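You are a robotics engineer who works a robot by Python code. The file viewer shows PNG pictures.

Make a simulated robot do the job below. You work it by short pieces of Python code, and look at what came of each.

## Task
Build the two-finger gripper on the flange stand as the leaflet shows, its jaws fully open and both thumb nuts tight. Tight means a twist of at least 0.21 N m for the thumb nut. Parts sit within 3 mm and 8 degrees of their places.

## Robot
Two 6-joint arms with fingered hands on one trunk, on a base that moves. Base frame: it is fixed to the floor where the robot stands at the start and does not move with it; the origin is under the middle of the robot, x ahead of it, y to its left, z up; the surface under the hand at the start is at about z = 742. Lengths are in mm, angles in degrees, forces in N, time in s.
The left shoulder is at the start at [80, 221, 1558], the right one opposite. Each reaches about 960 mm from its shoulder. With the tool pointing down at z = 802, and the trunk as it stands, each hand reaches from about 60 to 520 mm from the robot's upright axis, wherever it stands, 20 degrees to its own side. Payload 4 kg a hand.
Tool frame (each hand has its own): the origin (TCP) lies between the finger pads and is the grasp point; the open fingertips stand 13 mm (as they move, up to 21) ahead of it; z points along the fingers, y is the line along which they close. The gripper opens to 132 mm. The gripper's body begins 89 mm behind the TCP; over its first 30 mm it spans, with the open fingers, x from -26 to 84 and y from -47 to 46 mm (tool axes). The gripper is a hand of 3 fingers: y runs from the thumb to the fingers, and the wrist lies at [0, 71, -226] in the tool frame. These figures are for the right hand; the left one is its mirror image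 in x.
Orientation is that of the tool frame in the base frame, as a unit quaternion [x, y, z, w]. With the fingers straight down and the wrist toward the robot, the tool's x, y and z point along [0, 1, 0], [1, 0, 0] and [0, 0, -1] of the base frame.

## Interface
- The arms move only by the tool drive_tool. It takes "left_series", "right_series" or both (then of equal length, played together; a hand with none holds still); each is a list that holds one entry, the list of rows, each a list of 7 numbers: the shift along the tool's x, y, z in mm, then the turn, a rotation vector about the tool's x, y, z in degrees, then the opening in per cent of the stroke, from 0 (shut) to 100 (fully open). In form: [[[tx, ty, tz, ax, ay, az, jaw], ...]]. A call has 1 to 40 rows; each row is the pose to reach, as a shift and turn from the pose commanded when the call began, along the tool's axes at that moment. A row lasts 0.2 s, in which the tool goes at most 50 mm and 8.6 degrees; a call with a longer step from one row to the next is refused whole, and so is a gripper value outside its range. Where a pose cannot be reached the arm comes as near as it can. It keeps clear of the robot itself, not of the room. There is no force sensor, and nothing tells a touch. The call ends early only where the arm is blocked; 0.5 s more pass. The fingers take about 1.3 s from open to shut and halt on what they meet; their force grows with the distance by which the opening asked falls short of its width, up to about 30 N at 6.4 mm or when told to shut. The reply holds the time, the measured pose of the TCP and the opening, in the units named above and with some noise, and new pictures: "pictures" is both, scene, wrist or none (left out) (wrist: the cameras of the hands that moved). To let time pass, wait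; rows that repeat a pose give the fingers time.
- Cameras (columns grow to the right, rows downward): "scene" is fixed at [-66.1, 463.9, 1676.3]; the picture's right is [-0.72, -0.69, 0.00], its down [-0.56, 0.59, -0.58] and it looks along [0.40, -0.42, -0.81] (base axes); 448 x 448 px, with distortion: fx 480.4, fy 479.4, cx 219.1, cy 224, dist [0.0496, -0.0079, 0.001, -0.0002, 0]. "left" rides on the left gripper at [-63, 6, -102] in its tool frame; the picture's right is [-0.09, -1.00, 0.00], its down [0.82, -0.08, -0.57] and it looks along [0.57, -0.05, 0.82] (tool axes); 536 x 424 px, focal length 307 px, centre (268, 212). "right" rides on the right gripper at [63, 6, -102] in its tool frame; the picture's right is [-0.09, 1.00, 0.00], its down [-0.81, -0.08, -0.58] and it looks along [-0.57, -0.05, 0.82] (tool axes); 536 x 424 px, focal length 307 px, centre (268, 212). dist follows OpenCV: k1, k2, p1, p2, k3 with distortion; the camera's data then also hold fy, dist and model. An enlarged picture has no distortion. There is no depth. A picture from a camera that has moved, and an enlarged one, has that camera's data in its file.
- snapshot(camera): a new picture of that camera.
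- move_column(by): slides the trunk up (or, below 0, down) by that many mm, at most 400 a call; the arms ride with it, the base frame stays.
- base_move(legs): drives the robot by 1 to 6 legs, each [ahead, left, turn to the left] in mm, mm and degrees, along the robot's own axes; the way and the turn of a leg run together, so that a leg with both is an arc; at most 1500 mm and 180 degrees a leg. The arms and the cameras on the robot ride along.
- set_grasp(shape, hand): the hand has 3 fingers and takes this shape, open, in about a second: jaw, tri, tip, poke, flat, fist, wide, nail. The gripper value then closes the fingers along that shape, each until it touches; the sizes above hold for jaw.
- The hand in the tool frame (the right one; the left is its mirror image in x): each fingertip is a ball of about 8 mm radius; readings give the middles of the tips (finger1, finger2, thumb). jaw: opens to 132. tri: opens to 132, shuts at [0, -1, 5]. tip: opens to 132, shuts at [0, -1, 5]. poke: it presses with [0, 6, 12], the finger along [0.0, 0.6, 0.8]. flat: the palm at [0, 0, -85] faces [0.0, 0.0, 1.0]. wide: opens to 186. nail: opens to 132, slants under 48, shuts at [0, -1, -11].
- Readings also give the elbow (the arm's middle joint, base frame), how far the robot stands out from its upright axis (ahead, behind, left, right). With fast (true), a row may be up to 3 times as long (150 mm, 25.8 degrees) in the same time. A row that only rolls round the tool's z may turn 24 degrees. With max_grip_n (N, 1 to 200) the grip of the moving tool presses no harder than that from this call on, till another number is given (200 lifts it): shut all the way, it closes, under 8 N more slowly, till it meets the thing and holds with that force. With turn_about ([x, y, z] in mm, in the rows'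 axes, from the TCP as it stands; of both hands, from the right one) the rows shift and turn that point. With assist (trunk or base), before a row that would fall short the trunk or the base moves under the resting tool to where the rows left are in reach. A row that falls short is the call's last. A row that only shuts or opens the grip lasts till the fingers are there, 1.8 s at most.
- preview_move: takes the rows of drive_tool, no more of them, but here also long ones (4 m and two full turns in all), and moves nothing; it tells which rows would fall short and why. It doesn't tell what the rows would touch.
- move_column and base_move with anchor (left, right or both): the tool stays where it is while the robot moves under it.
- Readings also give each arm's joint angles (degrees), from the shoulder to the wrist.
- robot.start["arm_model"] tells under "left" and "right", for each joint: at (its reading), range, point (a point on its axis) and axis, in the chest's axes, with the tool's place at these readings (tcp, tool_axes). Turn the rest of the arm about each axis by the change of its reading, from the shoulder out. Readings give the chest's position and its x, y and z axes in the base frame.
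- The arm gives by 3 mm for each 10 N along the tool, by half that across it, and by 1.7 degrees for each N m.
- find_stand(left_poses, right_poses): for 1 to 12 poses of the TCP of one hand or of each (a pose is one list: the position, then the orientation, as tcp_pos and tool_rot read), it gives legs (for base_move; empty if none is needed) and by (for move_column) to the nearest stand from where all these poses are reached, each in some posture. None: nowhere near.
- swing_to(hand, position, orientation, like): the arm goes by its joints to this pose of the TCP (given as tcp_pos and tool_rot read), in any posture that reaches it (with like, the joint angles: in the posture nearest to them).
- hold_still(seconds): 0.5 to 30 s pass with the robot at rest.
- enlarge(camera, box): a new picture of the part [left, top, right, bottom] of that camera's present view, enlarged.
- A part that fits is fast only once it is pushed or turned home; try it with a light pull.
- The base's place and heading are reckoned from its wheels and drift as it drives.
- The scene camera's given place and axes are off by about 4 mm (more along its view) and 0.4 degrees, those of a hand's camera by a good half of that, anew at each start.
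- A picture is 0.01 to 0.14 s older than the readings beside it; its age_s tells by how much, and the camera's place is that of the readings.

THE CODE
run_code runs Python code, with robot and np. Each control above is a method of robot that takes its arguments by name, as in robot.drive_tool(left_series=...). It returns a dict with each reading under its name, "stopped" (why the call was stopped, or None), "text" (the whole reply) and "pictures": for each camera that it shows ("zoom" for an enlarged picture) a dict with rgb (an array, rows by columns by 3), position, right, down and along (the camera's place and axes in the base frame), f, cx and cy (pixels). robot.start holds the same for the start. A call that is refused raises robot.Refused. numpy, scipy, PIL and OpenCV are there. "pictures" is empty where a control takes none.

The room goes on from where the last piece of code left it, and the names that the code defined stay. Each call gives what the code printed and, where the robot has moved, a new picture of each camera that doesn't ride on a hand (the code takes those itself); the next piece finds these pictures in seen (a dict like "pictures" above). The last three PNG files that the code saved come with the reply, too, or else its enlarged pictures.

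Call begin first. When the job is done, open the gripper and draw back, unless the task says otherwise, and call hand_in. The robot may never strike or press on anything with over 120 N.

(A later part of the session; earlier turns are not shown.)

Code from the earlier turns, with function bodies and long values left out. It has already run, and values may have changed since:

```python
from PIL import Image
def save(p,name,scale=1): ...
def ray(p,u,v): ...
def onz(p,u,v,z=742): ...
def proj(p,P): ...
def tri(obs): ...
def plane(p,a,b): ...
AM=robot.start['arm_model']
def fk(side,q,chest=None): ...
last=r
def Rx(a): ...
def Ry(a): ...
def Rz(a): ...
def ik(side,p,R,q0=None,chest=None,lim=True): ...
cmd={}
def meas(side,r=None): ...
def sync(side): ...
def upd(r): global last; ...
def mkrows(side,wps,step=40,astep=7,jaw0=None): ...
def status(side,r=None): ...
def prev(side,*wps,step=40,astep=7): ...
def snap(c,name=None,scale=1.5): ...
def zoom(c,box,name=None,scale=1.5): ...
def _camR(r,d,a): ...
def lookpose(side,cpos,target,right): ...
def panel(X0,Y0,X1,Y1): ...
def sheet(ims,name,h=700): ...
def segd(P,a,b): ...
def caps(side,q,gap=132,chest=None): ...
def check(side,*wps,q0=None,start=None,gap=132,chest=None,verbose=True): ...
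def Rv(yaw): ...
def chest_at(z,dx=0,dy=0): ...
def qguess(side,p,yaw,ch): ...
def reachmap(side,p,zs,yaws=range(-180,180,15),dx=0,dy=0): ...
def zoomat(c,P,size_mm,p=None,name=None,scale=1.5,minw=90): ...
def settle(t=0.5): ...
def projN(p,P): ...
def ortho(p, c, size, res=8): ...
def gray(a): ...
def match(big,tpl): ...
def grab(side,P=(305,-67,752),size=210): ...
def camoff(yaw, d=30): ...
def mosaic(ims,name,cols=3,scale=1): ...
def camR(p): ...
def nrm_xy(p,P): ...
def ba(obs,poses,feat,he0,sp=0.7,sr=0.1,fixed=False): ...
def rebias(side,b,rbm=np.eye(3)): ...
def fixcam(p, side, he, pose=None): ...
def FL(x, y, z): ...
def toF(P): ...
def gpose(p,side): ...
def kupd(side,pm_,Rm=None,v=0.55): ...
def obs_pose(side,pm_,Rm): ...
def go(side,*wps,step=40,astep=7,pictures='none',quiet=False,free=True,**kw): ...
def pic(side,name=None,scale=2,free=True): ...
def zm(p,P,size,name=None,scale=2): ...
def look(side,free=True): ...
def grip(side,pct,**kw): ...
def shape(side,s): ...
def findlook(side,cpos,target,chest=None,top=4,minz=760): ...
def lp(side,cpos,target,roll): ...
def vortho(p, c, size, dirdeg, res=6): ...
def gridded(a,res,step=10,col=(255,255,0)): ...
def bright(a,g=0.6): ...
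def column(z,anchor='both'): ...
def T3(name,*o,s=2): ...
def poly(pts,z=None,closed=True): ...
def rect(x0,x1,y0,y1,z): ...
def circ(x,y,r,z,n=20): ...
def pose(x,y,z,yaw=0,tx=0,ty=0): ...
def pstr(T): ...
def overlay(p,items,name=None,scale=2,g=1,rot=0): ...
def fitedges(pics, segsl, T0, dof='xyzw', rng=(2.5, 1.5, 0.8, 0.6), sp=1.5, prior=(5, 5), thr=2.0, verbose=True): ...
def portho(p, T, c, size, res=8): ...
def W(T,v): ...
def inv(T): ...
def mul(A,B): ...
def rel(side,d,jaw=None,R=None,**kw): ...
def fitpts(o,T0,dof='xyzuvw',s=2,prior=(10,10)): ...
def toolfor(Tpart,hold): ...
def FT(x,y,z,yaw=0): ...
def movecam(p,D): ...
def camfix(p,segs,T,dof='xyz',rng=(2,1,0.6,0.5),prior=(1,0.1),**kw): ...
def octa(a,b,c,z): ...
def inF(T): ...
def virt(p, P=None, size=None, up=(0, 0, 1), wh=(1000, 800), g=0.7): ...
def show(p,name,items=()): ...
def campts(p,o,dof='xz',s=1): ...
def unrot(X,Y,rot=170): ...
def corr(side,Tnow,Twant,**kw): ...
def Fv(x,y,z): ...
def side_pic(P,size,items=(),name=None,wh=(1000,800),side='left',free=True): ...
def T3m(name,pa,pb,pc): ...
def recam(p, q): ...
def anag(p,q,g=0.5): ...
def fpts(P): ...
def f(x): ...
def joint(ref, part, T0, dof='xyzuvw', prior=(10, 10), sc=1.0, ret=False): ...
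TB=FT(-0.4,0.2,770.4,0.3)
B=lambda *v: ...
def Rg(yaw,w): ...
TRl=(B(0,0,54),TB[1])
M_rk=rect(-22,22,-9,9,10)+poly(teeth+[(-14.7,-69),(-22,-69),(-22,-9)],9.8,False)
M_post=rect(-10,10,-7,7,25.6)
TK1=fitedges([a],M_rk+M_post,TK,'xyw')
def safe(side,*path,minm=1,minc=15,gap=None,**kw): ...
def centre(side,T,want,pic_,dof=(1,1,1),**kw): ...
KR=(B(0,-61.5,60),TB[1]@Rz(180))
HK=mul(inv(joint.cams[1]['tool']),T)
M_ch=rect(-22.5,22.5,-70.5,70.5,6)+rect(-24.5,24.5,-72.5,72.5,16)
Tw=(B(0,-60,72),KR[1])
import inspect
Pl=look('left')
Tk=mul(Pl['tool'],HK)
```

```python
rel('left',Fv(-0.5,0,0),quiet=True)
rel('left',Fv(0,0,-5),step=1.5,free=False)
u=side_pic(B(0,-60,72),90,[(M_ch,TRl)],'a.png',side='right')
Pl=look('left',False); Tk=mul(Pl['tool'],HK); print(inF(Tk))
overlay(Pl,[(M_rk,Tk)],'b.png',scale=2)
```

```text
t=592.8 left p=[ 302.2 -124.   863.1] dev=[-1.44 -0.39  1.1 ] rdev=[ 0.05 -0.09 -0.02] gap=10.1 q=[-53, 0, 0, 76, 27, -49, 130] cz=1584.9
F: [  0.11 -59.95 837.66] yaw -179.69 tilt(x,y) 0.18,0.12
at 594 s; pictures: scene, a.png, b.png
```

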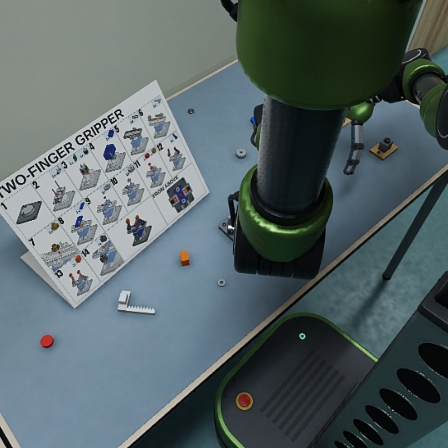

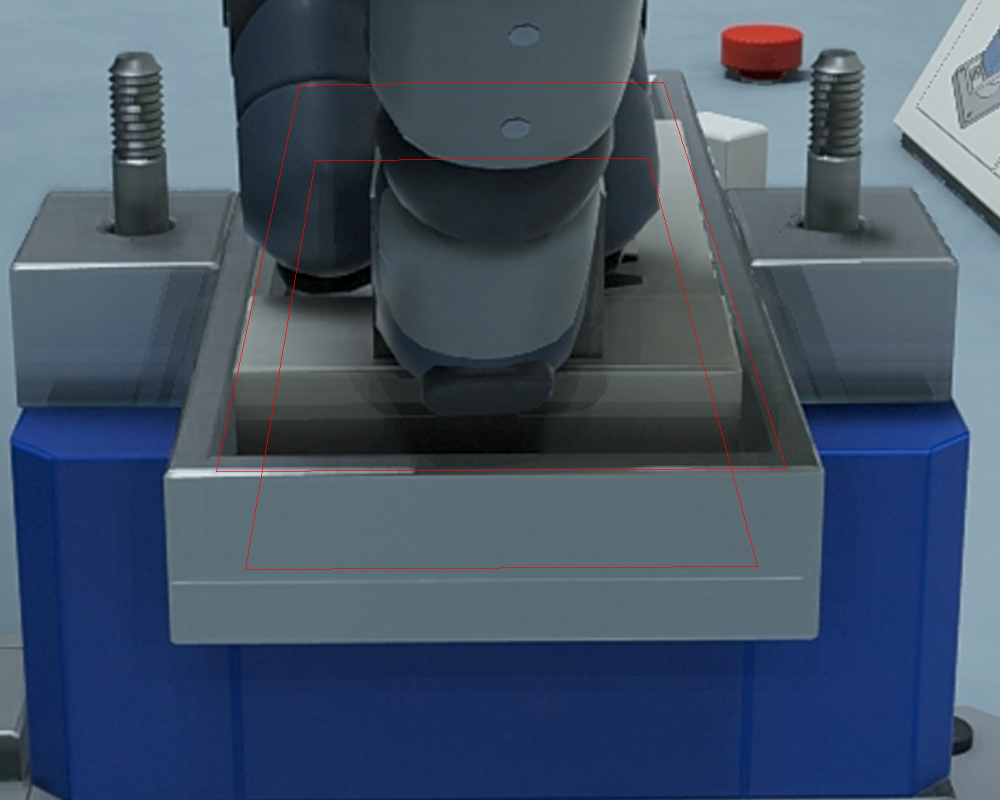

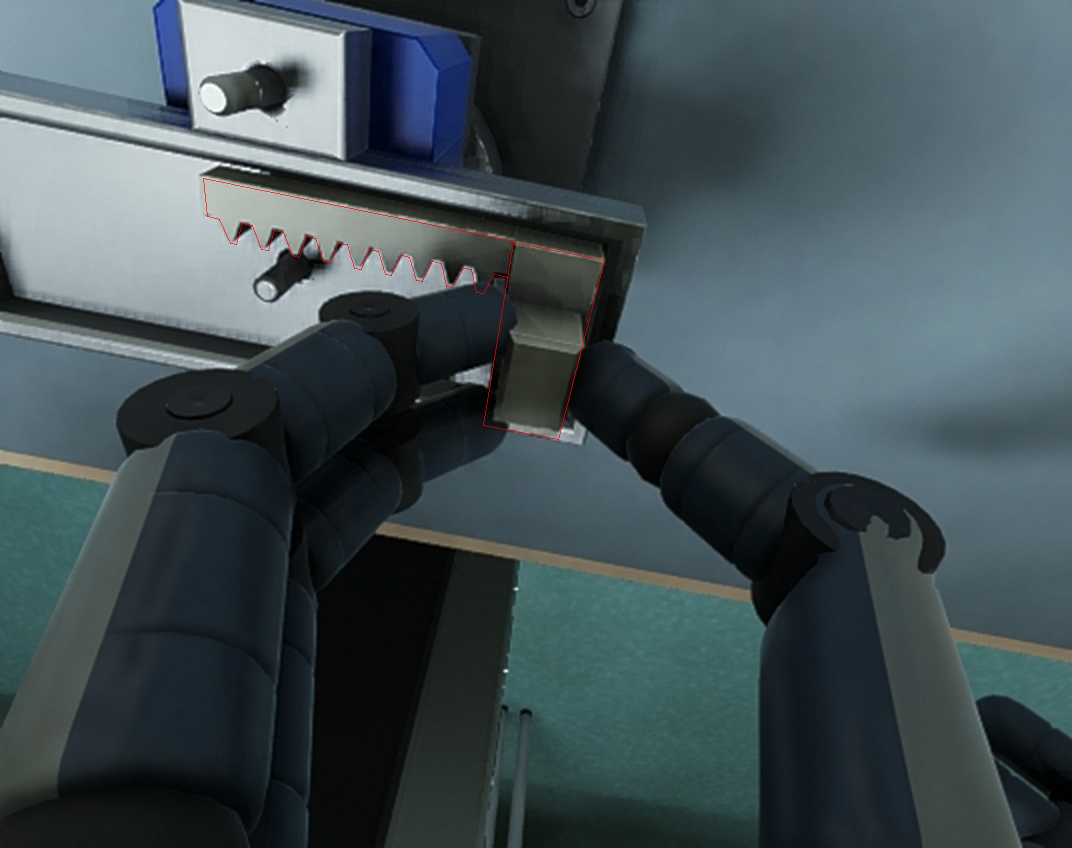

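```python
rel('left',Fv(0.3,0,-6),step=1.5,free=False)
u=side_pic(B(0,-60,72),90,[(M_ch,TRl)],'a.png',side='right')
Pl=look('left',False); Tk=mul(Pl['tool'],HK); print(inF(Tk))
overlay(Pl,[(M_rk,Tk)],'b.png',scale=2)
```

```text
t=595.5 left p=[ 304.2 -123.6  857.9] dev=[0.26 0.04 1.9 ] rdev=[ 0.05 -0.09 -0.02] gap=10.2 q=[-53, 0, 0, 75, 27, -48, 130] cz=1585.0
F: [  0.48 -57.7  832.38] yaw -179.68 tilt(x,y) 0.02,0.03
at 597 s; pictures: scene, a.png, b.png
```

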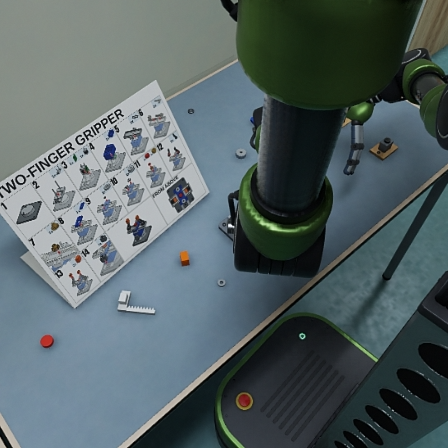

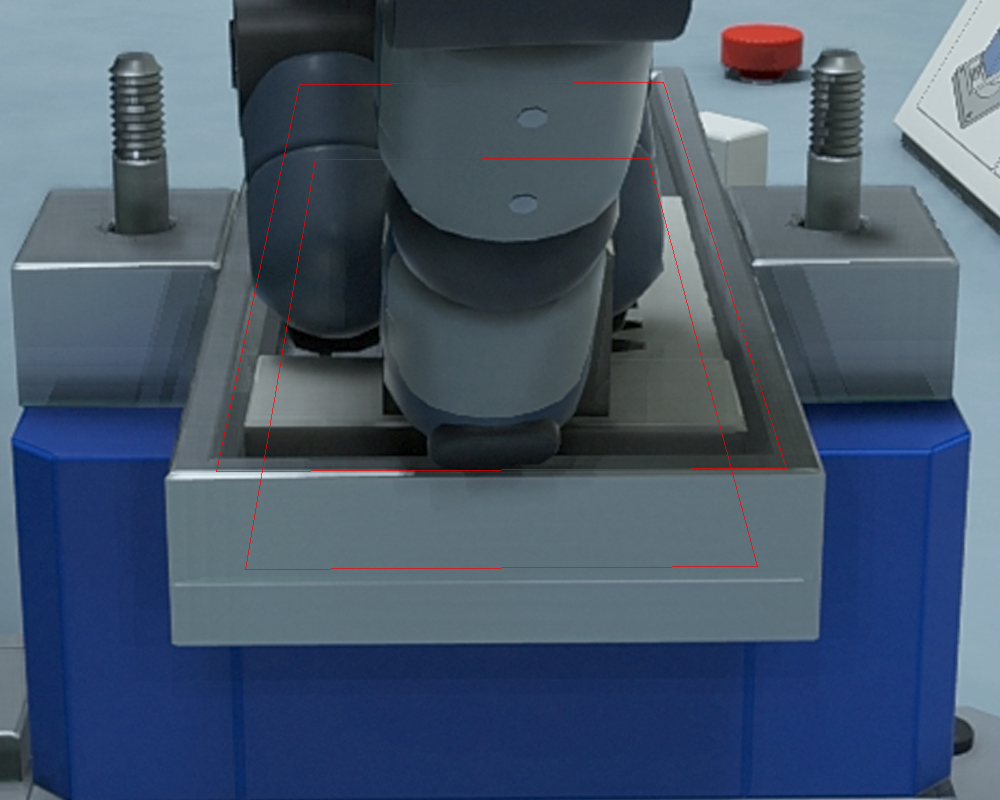

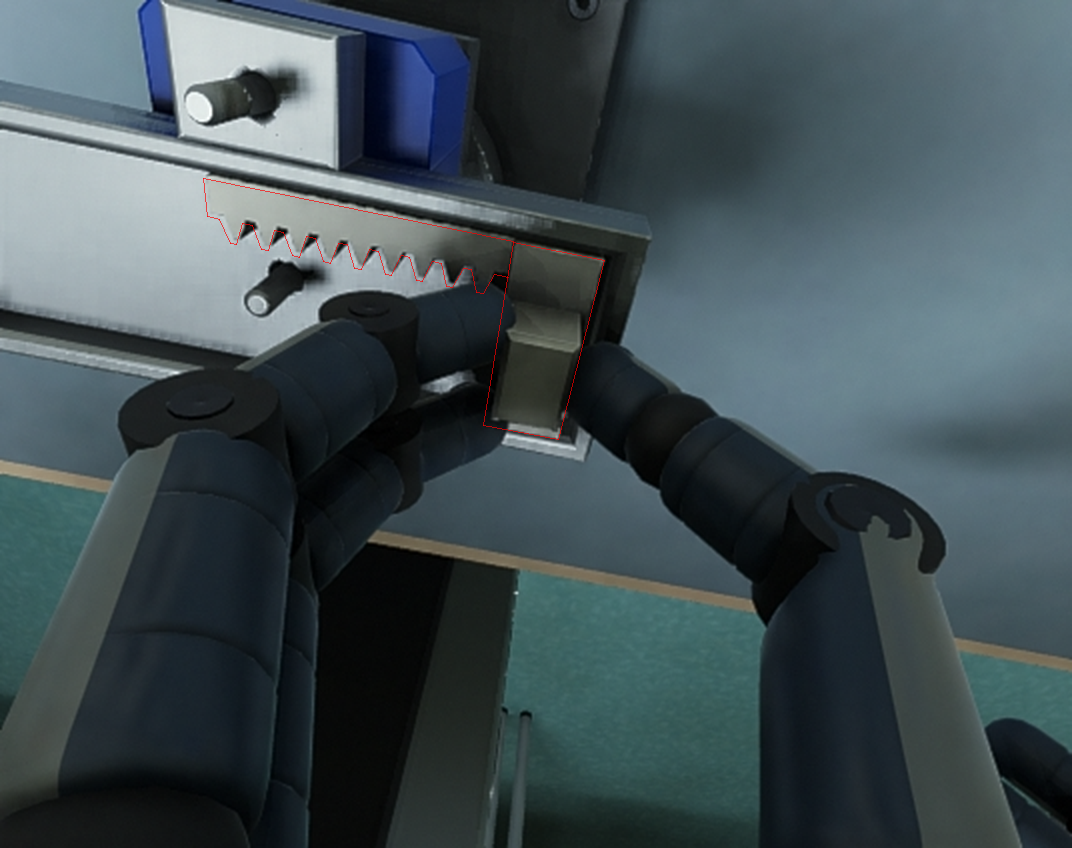

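```python
rel('left',Fv(0,0,1.0),step=1,free=False,quiet=True)
rel('left',Fv(0,-2.6,0),step=0.8,free=False)
u=side_pic(B(0,-60,72),90,[(M_ch,TRl)],'a.png',side='right')
Pl=look('left',False); Tk=mul(Pl['tool'],HK); print(inF(Tk))
z=zm(Pl,B(5,-55,70),70,'b.png')
```

```text
t=598.5 left p=[ 305.  -125.9  857.7] dev=[1.28 0.33 0.7 ] rdev=[ 0.05 -0.09 -0.02] gap=9.7 q=[-53, 1, 0, 74, 27, -48, 130] cz=1585.0
F: [  2.47 -60.13 830.95] yaw -179.63 tilt(x,y) 0.18,0.01
at 600 s; pictures: scene, a.png, b.png
```

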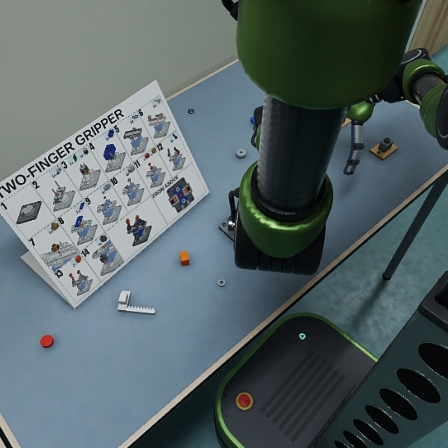

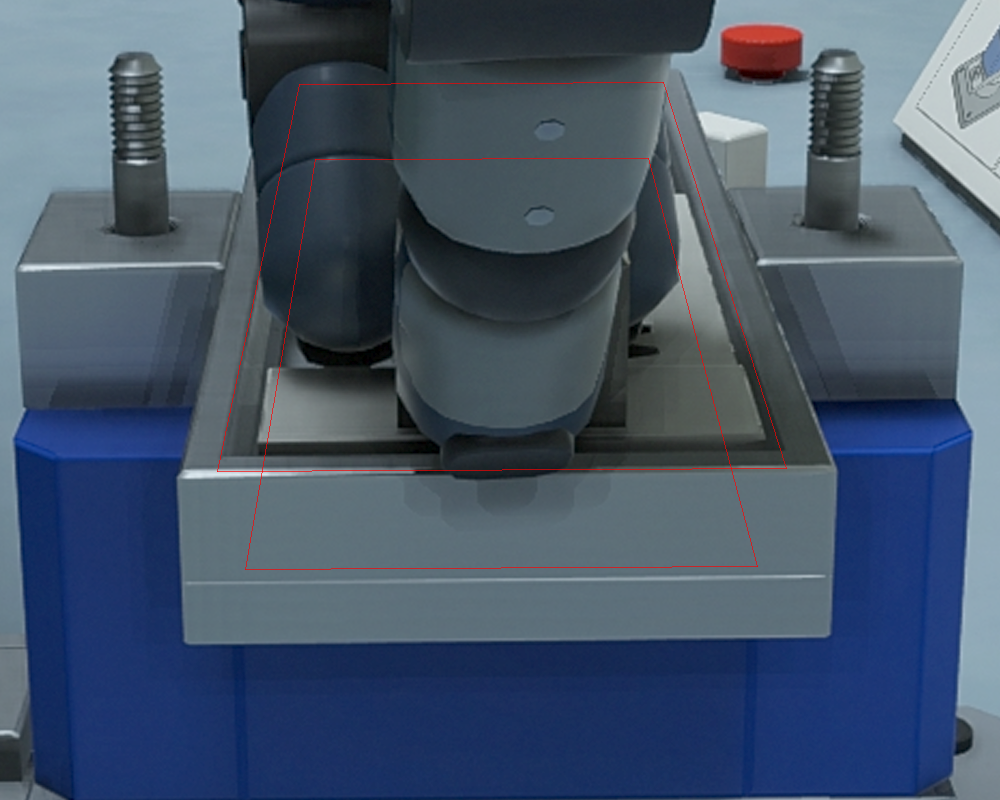

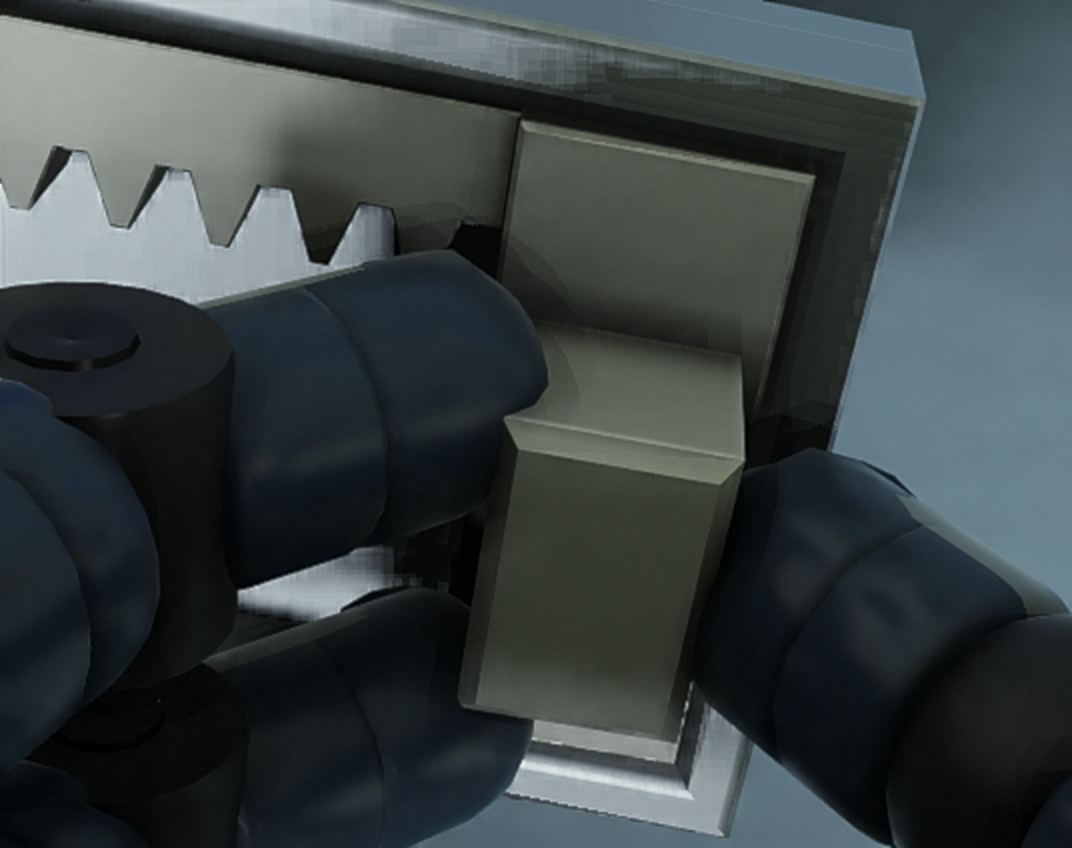

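```python
rel('left',Fv(-1.0,-0.5,0),step=0.8,free=False)
grip('left',14); grip('left',24)
rel('left',Fv(0,0,30),step=8,free=False)
u=side_pic(B(0,-60,72),90,[(M_ch,TRl)],'a.png',side='right')
Pl=look('left'); 
z=zm(Pl,B(0,-45,70),90); overlay(z,[(M_rk,KR)],'b.png',g=0.7)
```

```text
t=600.2 left p=[ 302.4 -126.3  856.7] dev=[-0.28  0.34 -0.3 ] rdev=[ 0.05 -0.09 -0.02] gap=10.0 q=[-53, 1, 0, 74, 27, -48, 130] cz=1584.9
 grip 14 gap 17.3 [[-11.8, 17.0, 4.9], [12.3, 16.3, 4.5], [-0.1, -18.7, 4.3]] 
 grip 24 gap 30.4 [[-11.9, 24.1, 5.1], [12.5, 24.1, 4.6], [0.6, -24.9, 4.7]] 
t=603.7 left p=[ 302.4 -127.3  885.5] dev=[-0.28 -0.66 -1.5 ] rdev=[ 0.05 -0.09 -0.02] gap=30.6 q=[-53, -1, 0, 81, 25, -52, 133] cz=1584.9
at 605 s; pictures: scene, a.png, b.png
```

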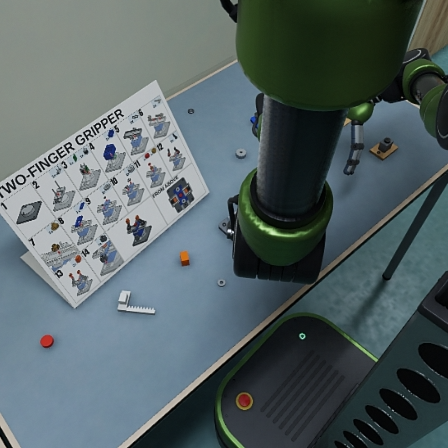

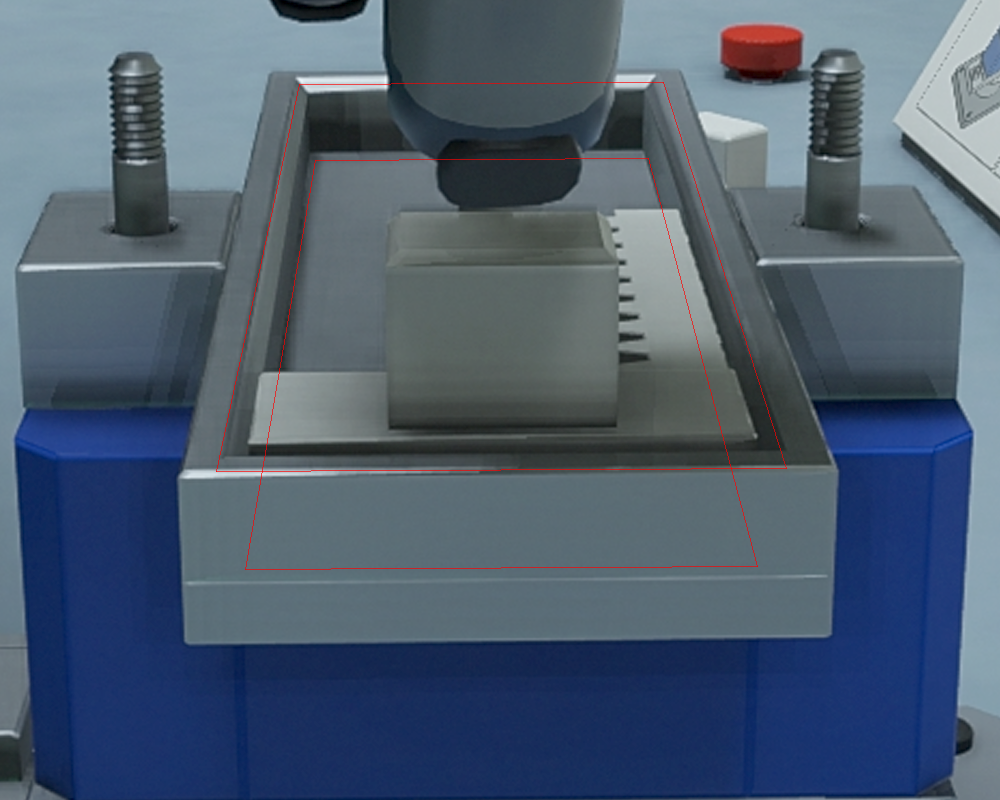

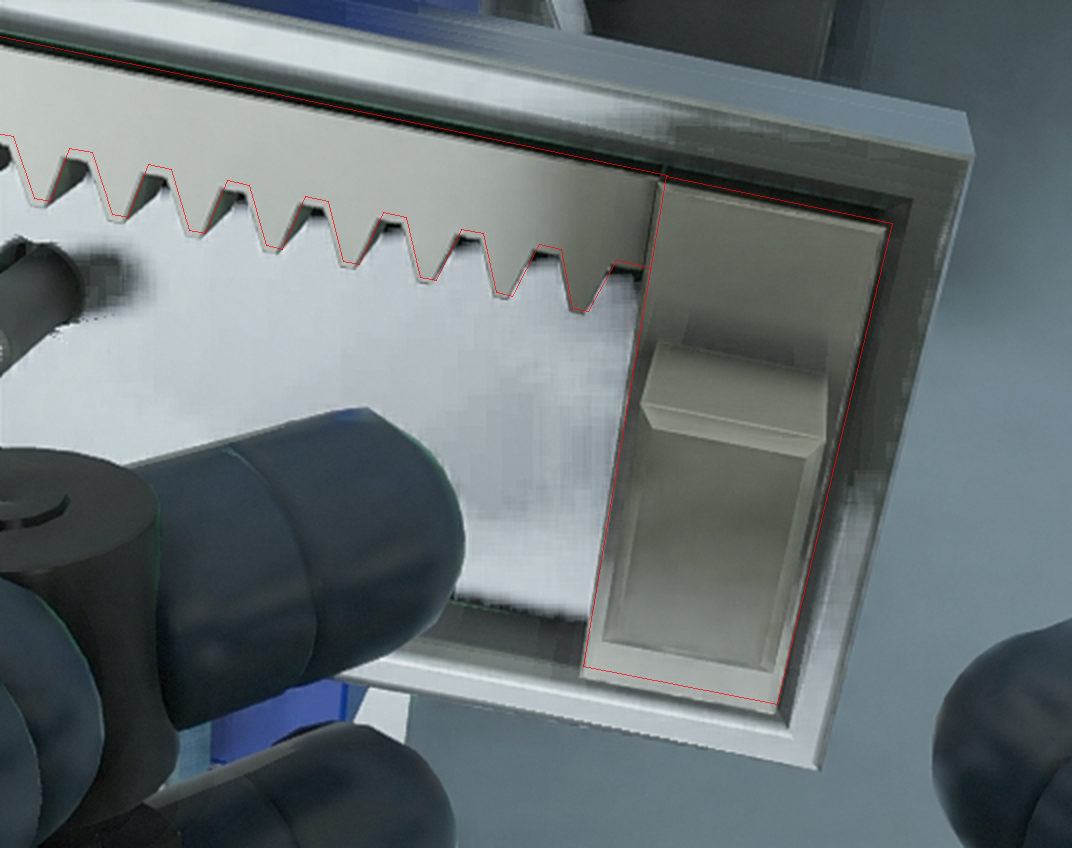

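```python
z=zm(Pl,B(0,-65,70),64)
im=portho(z,TB,(0,-62,69.5),64,res=14)
Image.fromarray(bright(im,0.6)).save('a.png'); print(inF((z['position'],np.eye(3))))
```

```text
F: [ 59.52 -57.87 989.8 ] yaw 4.96 tilt(x,y) -0.00,0.00
at 605 s; pictures: a.png
```

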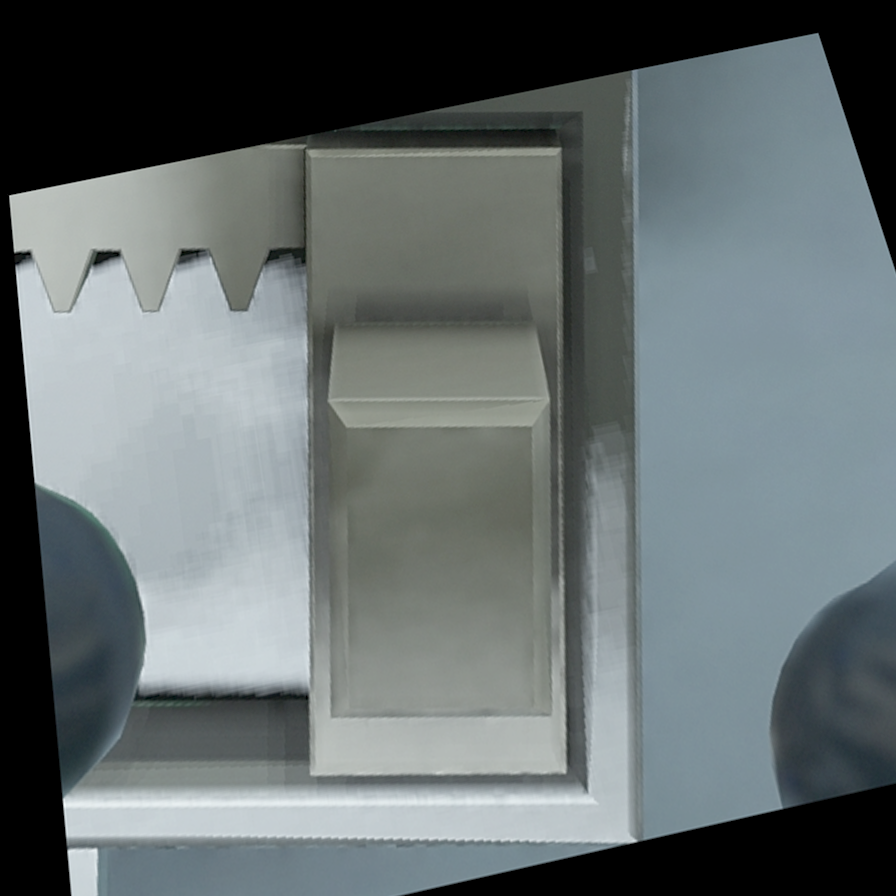

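```python
print(pstr(TK1), HK[0])
Rk=Rg(-52.7+90,14)
pk1=W(TK1,(0,0,26.6))
rel('left',(0,0,40),quiet=True)
safe('left',((330,100,930),Rv(60)),(pk1+[0,0,60],Rk))
Pl=look('left'); 
z=zm(Pl,W(TK1,(-5,-25,10)),120)
overlay(z,[(M_rk,TK1),(M_post,TK1)],'b.png',g=0.8); save(Pl,'a.png',2)
```

```text
[397.34 271.42 741.5 ] yaw -52.67 tilt(x,y) -0.00,0.00 [-1.73 -0.97 24.36]
t=608.4 left p=[397.8 269.3 829. ] dev=[ 0.46 -2.12  0.9 ] rdev=[-0.31  0.22 -0.18] gap=30.6 q=[13, 4, 0, 66, 14, -103, 23] cz=1586.4
at 609 s; pictures: scene, b.png, a.png
```

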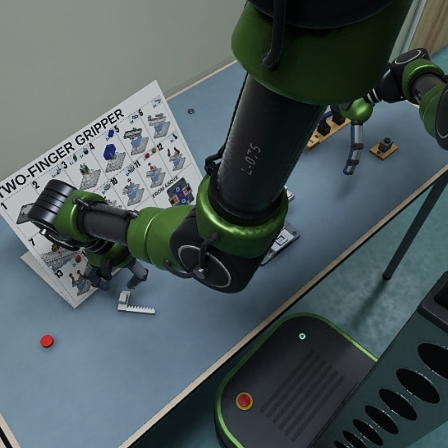

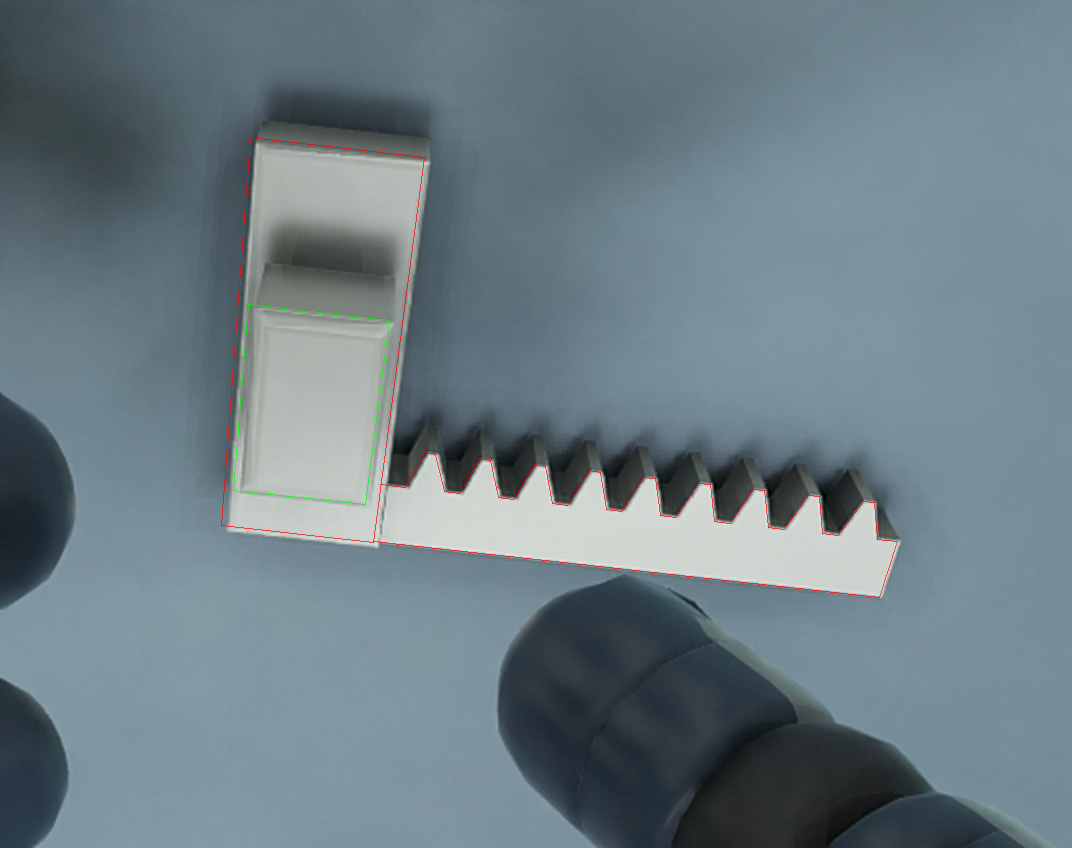

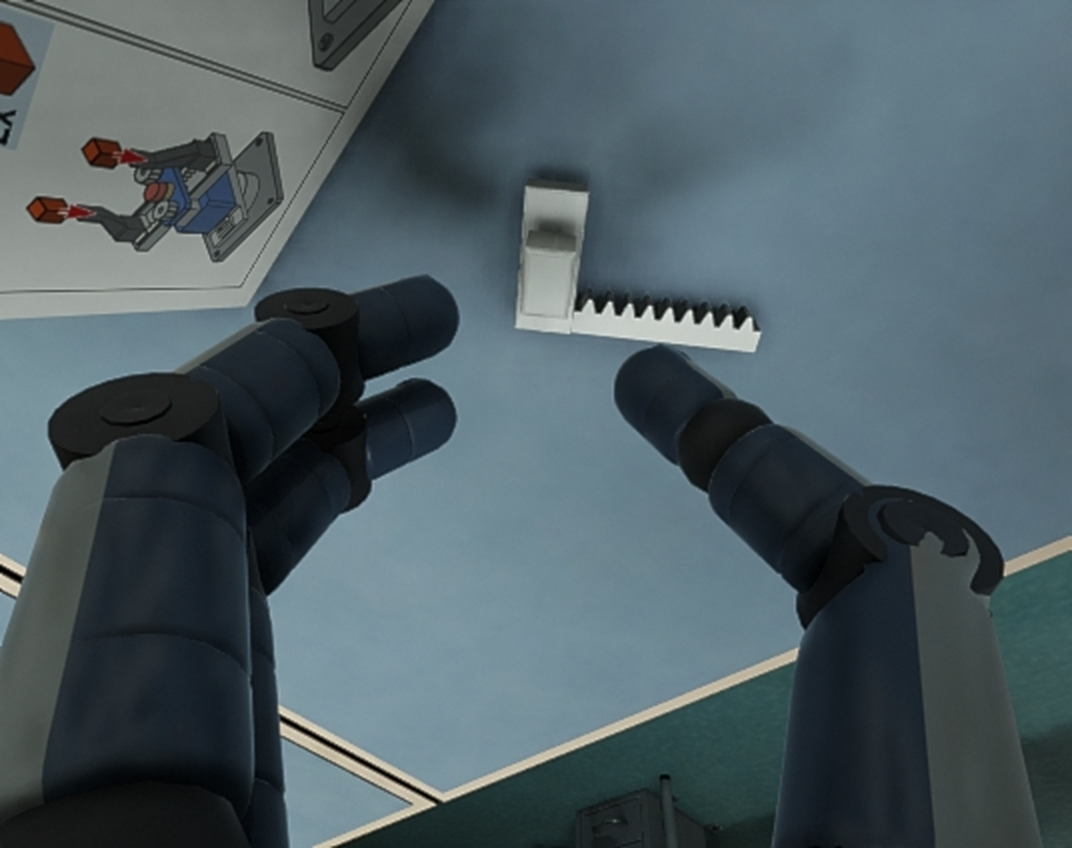

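```python
TK1=fitedges([z],M_rk,TK1,dof='xyw')
go('left',(W(TK1,(0,0,27+12)),Rg(-52.7+90,14)),step=15)
Pl=look('left'); z=zm(Pl,W(TK1,(-5,-25,10)),100)
T=fitedges([z],M_rk,TK1,dof='xyzw'); print(mul(inv(T),Pl['tool'])[0])
overlay(z,[(M_rk,T),(M_post,T)],'b.png',g=0.8)
```

```text
fit [397.06 271.06 741.5 ] yaw -52.69 tilt(x,y) -0.00,0.00 inliers ['74%']
t=610.1 left p=[398.  272.7 781.2] dev=[0.94 1.64 0.7 ] rdev=[-0.16  0.27 -0.07] gap=30.6 q=[13, 10, 0, 48, 14, -92, 20] cz=1585.9
fit [396.62 271.12 740.22] yaw -52.47 tilt(x,y) -0.00,0.00 inliers ['59%']
[ 0.3   1.26 40.15]
at 611 s; pictures: scene, b.png
```

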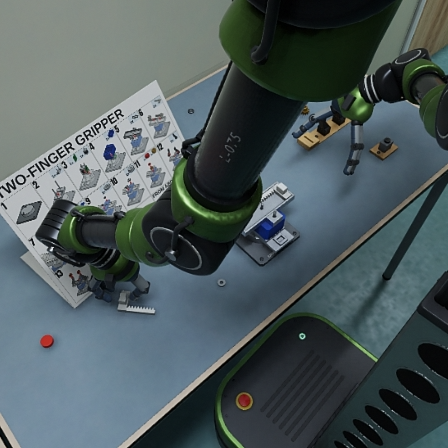

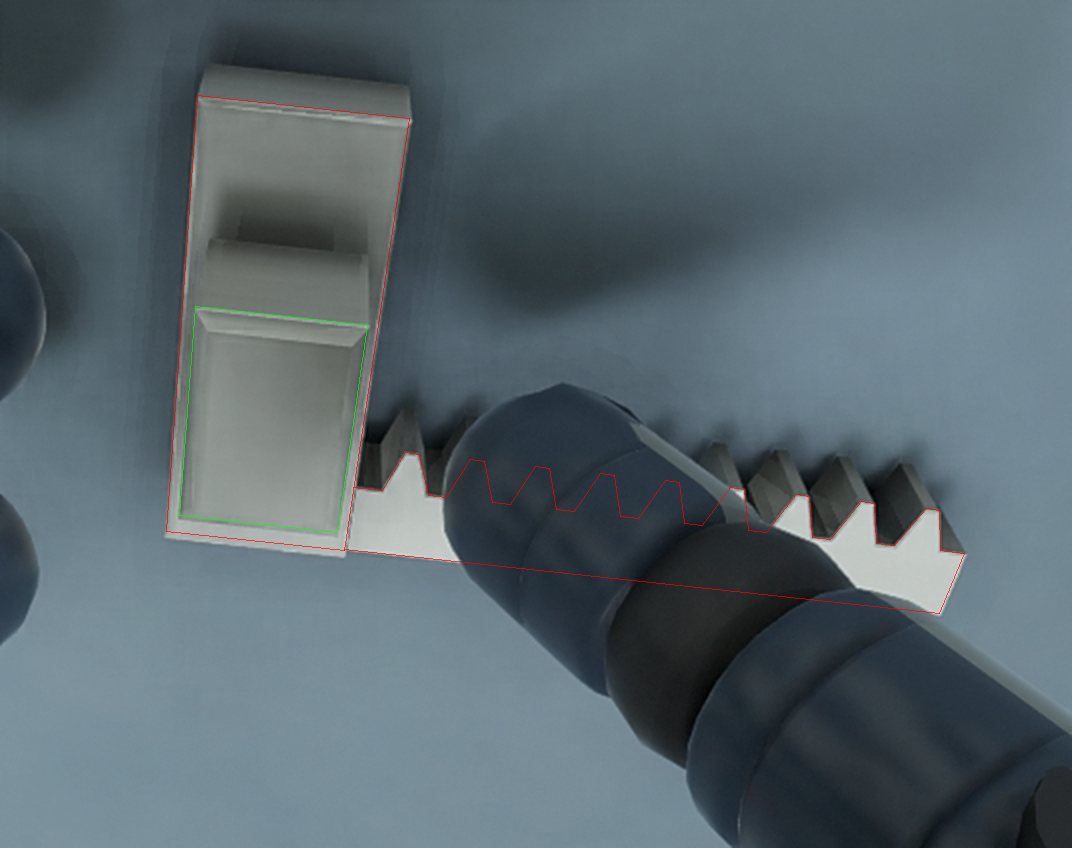

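```python
centre('left',T,(0,0,27.2),Pl,step=4)
Pl=look('left'); z=zm(Pl,W(TK1,(-5,-25,10)),100)
T=fitedges([z],M_rk+M_post,T,dof='xyzw'); print(mul(inv(T),Pl['tool'])[0])
overlay(z,[(M_rk,T),(M_post,T)],'b.png',g=0.8)
```

```text
t=611.7 left p=[396.2 273.3 767.4] dev=[-0.42  2.18 -0.02] rdev=[-0.04  0.17  0.07] gap=30.6 q=[13, 12, 0, 43, 14, -89, 19] cz=1585.8
fit [396.68 270.87 740.3 ] yaw -52.36 tilt(x,y) -0.00,0.00 inliers ['58%']
[-0.69  0.39 27.23]
at 612 s; pictures: scene, b.png
```

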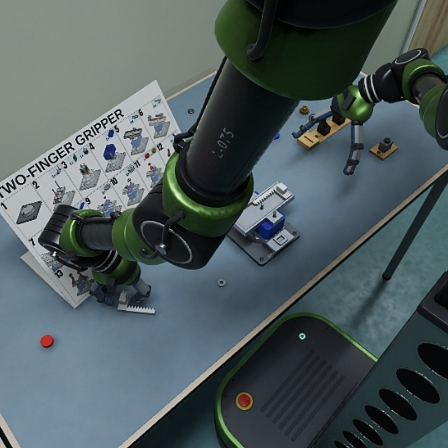

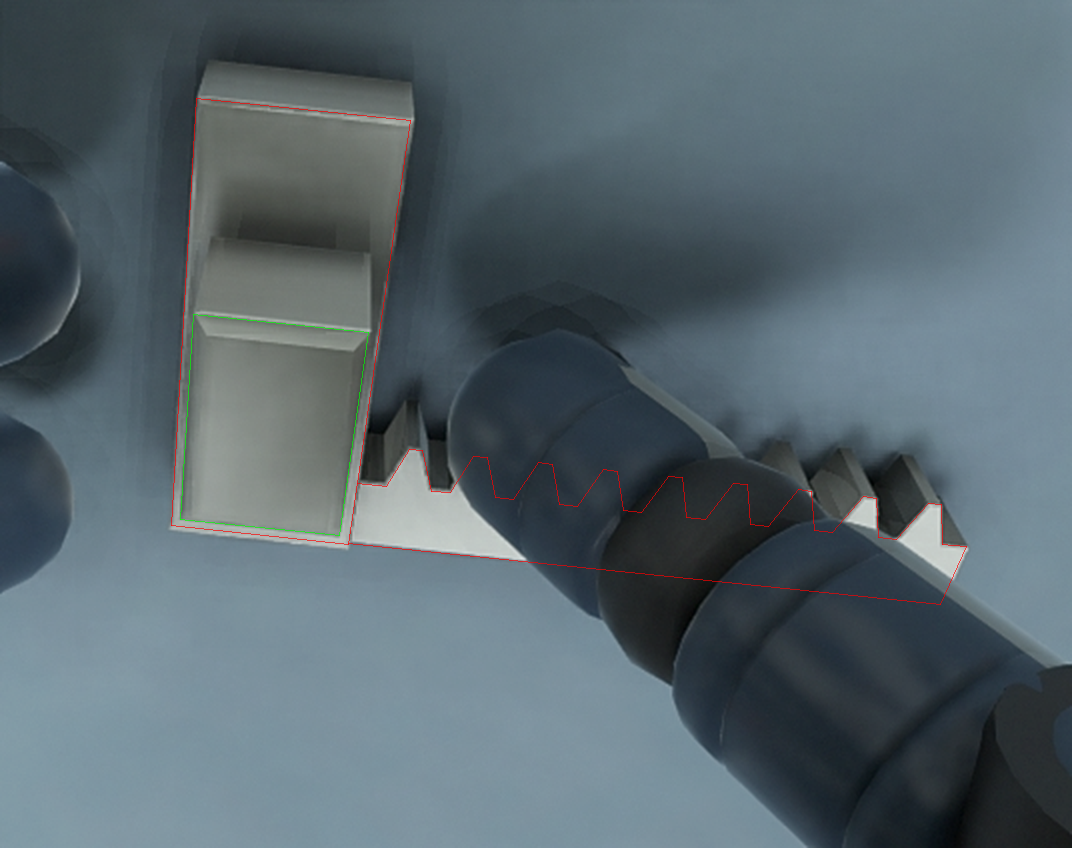

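```python
rel('left',T[1]@np.array([0.6,-0.3,-0.3]),quiet=True)
grip('left',14); grip('left',7)
rel('left',(0,0,25),step=6,free=False)
Pl=look('left'); H0=(np.array([0,0,27.]),Rg(90,14).T); T=mul(Pl['tool'],H0)
z=zm(Pl,W(T,(-5,-25,10)),100)
T=fitedges([z],M_rk+M_post,T,dof='xyzuvw'); HK1=mul(inv(Pl['tool']),T); print(HK1)
overlay(z,[(M_rk,T),(M_post,T)],'b.png',g=0.8)
```

```text
grip 14 gap 19.1 [[-12.3, 17.1, 4.7], [12.4, 15.6, 4.9], [0.2, -17.9, 4.1]] 
 grip 7 gap 13.3 [[-12.7, 13.1, 4.3], [12.8, 5.5, 2.5], [0.0, -9.0, 0.4]] 
t=616.2 left p=[395.8 271.9 792.5] dev=[-0.82  0.49  0.23] rdev=[-0.03  0.1   0.06] gap=11.4 q=[13, 8, 0, 53, 14, -95, 21] cz=1586.0
fit [395.34 272.31 759.5 ] yaw -52.01 tilt(x,y) -3.84,4.80 inliers ['20%']
(array([ 1.23, -2.59, 32.3 ]), array([[-1.  ,  0.01,  0.  ],
       [ 0.01,  0.99,  0.17],
       [-0.  ,  0.17, -0.99]]))
at 617 s; pictures: scene, b.png
```

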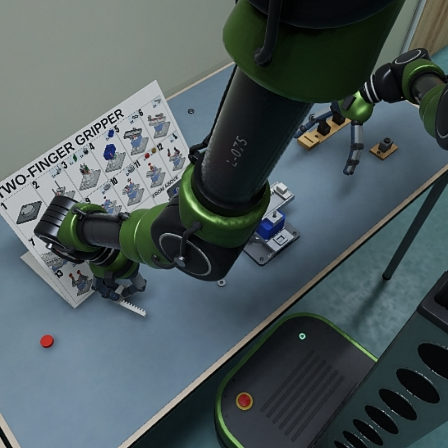

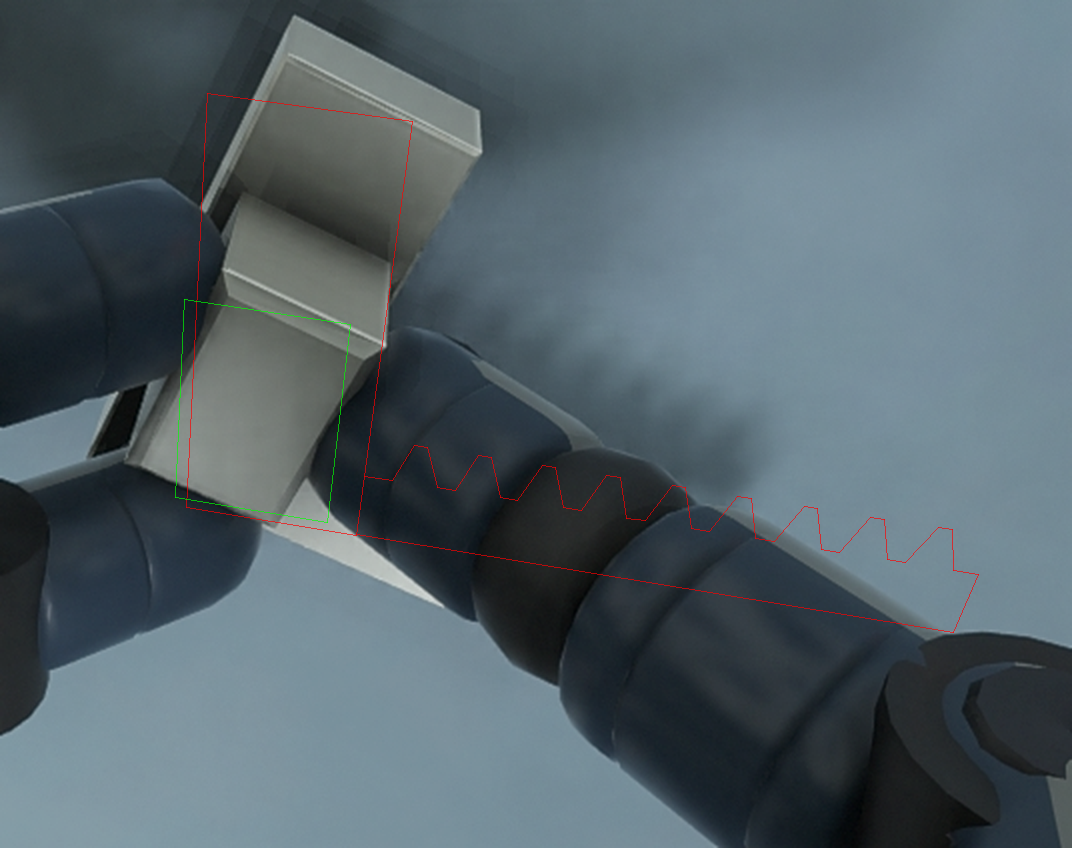

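```python
part=[(z,2,(22,9,0),(295,16)),(z,2,(22,-9,0),(480,111)),(z,2,(22,-9,10),(481,154)),(z,2,(22,9,10),(288,57)),(z,2,(10,7,25.5),(226,268)),(z,2,(10,-7,25.5),(385,347)),(z,2,(10,7,10),(243,193)),(z,2,(10,-7,10),(390,264)),(z,2,(-10,7,25.5),(130,463)),(z,2,(-10,-7,25.5),(273,526))]
T0=mul(Pl['tool'],H0); T0=(T0[0],T0[1]@Rz(-20))
T=joint([],part,T0,sc=0.001); print(pstr(T), mul(inv(Pl['tool']),T))
Pl2=look('left'); overlay(Pl2,[(M_rk,T),(M_post,T)],'b.png',g=0.8); print(last['left_fingertips'])
zoomat('scene',W(T,(0,-20,10)),200,None,'a.png',2)
```

```text
F: [ 59.78 341.28 765.39] yaw -68.40 tilt(x,y) -1.45,0.31 | cams [[-0.0, 0.0, -0.0]] | res [0.2, 0.2, 0.1, 0.2, 0.2, 0.1, 0.3, 0.2, 0.3, 0.3]
[400.37 270.23 765.39] yaw -73.36 tilt(x,y) -1.42,0.44 (array([-3.46,  0.51, 26.59]), array([[-0.94, -0.35,  0.02],
       [-0.35,  0.93,  0.08],
       [-0.05,  0.07, -1.  ]]))
[[-12.7, 13.1, 4.3], [12.1, 9.7, 4.4], [0.2, -10.8, 3.0]]
at 617 s; pictures: scene, b.png, a.png
```

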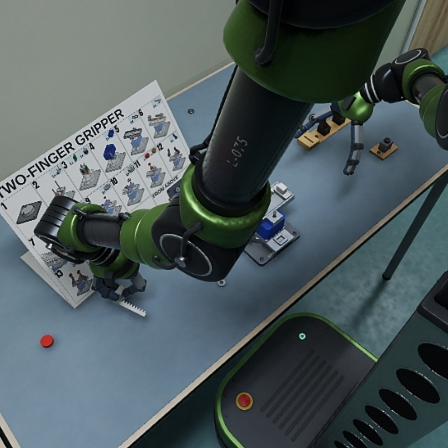

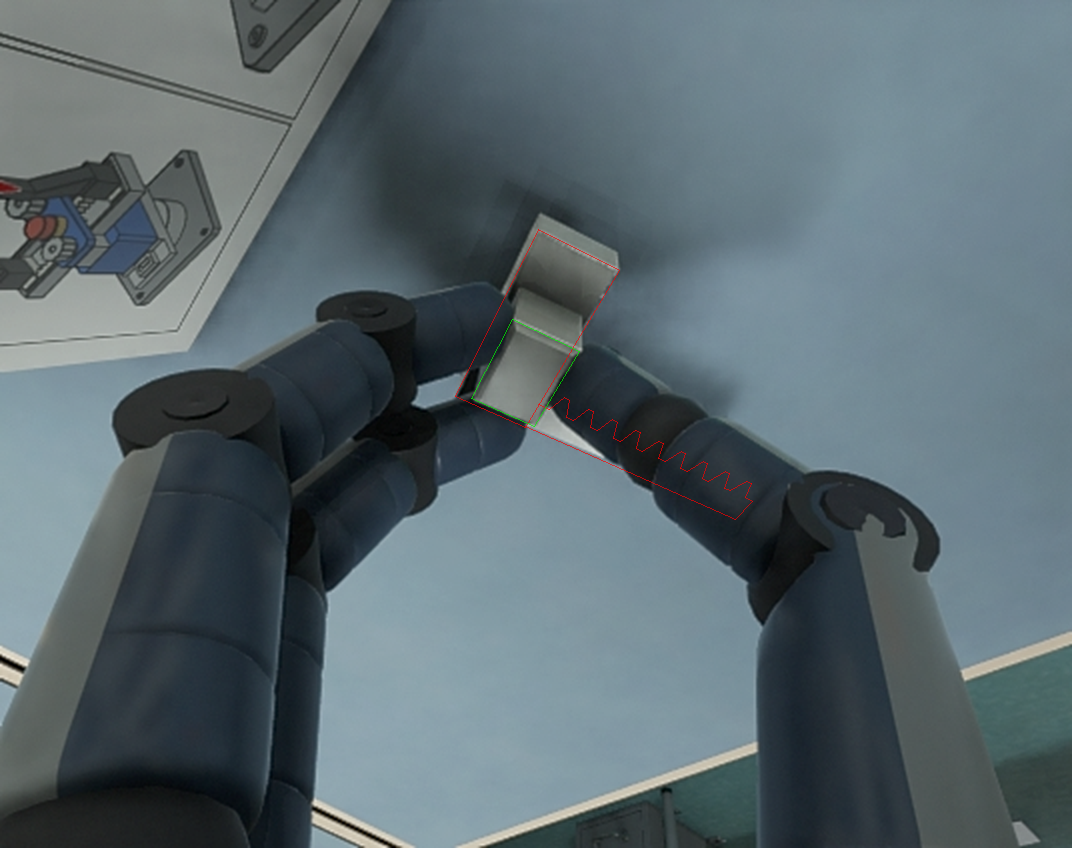

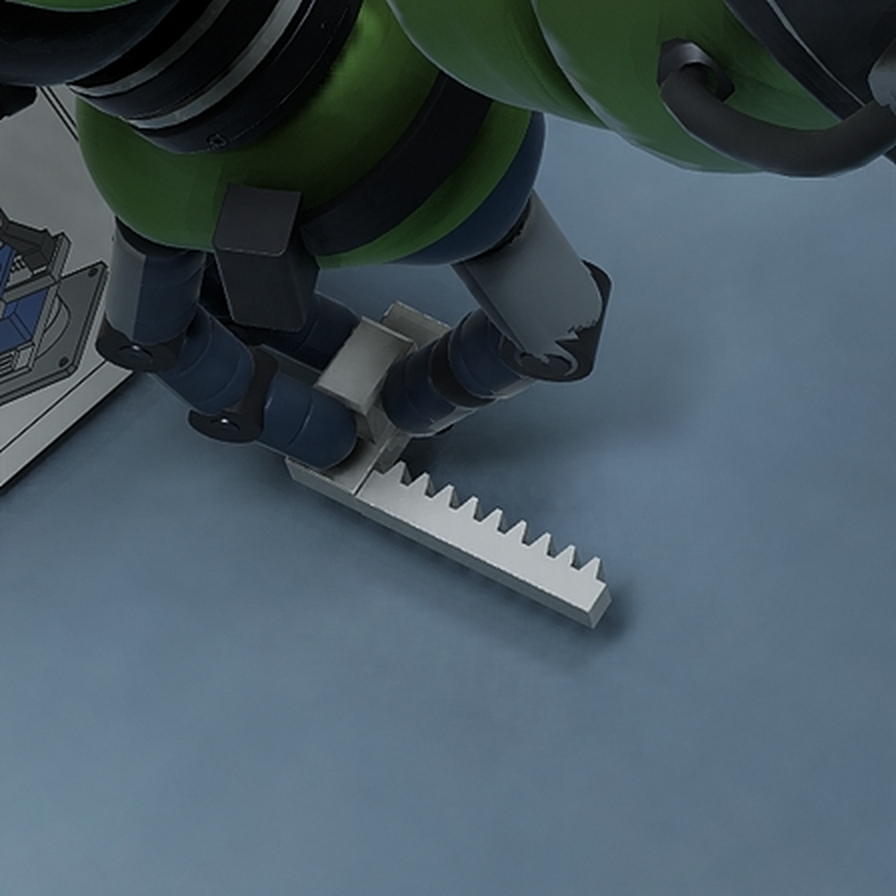

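```python
HK1=mul(inv(Pl['tool']),T)
robot.hold_still(seconds=3)
Pl=look('left'); T=mul(Pl['tool'],HK1); z=zm(Pl,W(T,(0,-10,10)),80)
overlay(z,[(M_rk,T),(M_post,T)],'b.png',g=0.8)
KL=(B(0,61.5,60),TB[1])
Tt=toolfor((B(0,59.5,110),TB[1]),HK1); print(Tt, AM['left']['range'])
check('left',(cmd['left'][0]+[-20,-20,100],),Tt,gap=10)
```

```text
(array([313.62,  -8.55, 906.9 ]), array([[-0.96, -0.27, -0.04],
       [-0.28,  0.96,  0.08],
       [ 0.02,  0.08, -1.  ]])) [[-107.0, 107.0], [-66.0, 124.0], [0.0, 0.0], [2.0, 147.0], [-164.0, 164.0], [-115.0, 115.0], [-172.0, 172.0]]
  wp [376.28 251.81 891.72] q [11, -3, 0, 85, 17, -114, 29] margin 1 leaf 88 err 0.0
  wp [313.62  -8.55 906.9 ] q [-39, -13, 0, 97, 24, -57, 137] margin 6 leaf 132 err 0.0
at 621 s; pictures: scene, b.png
```

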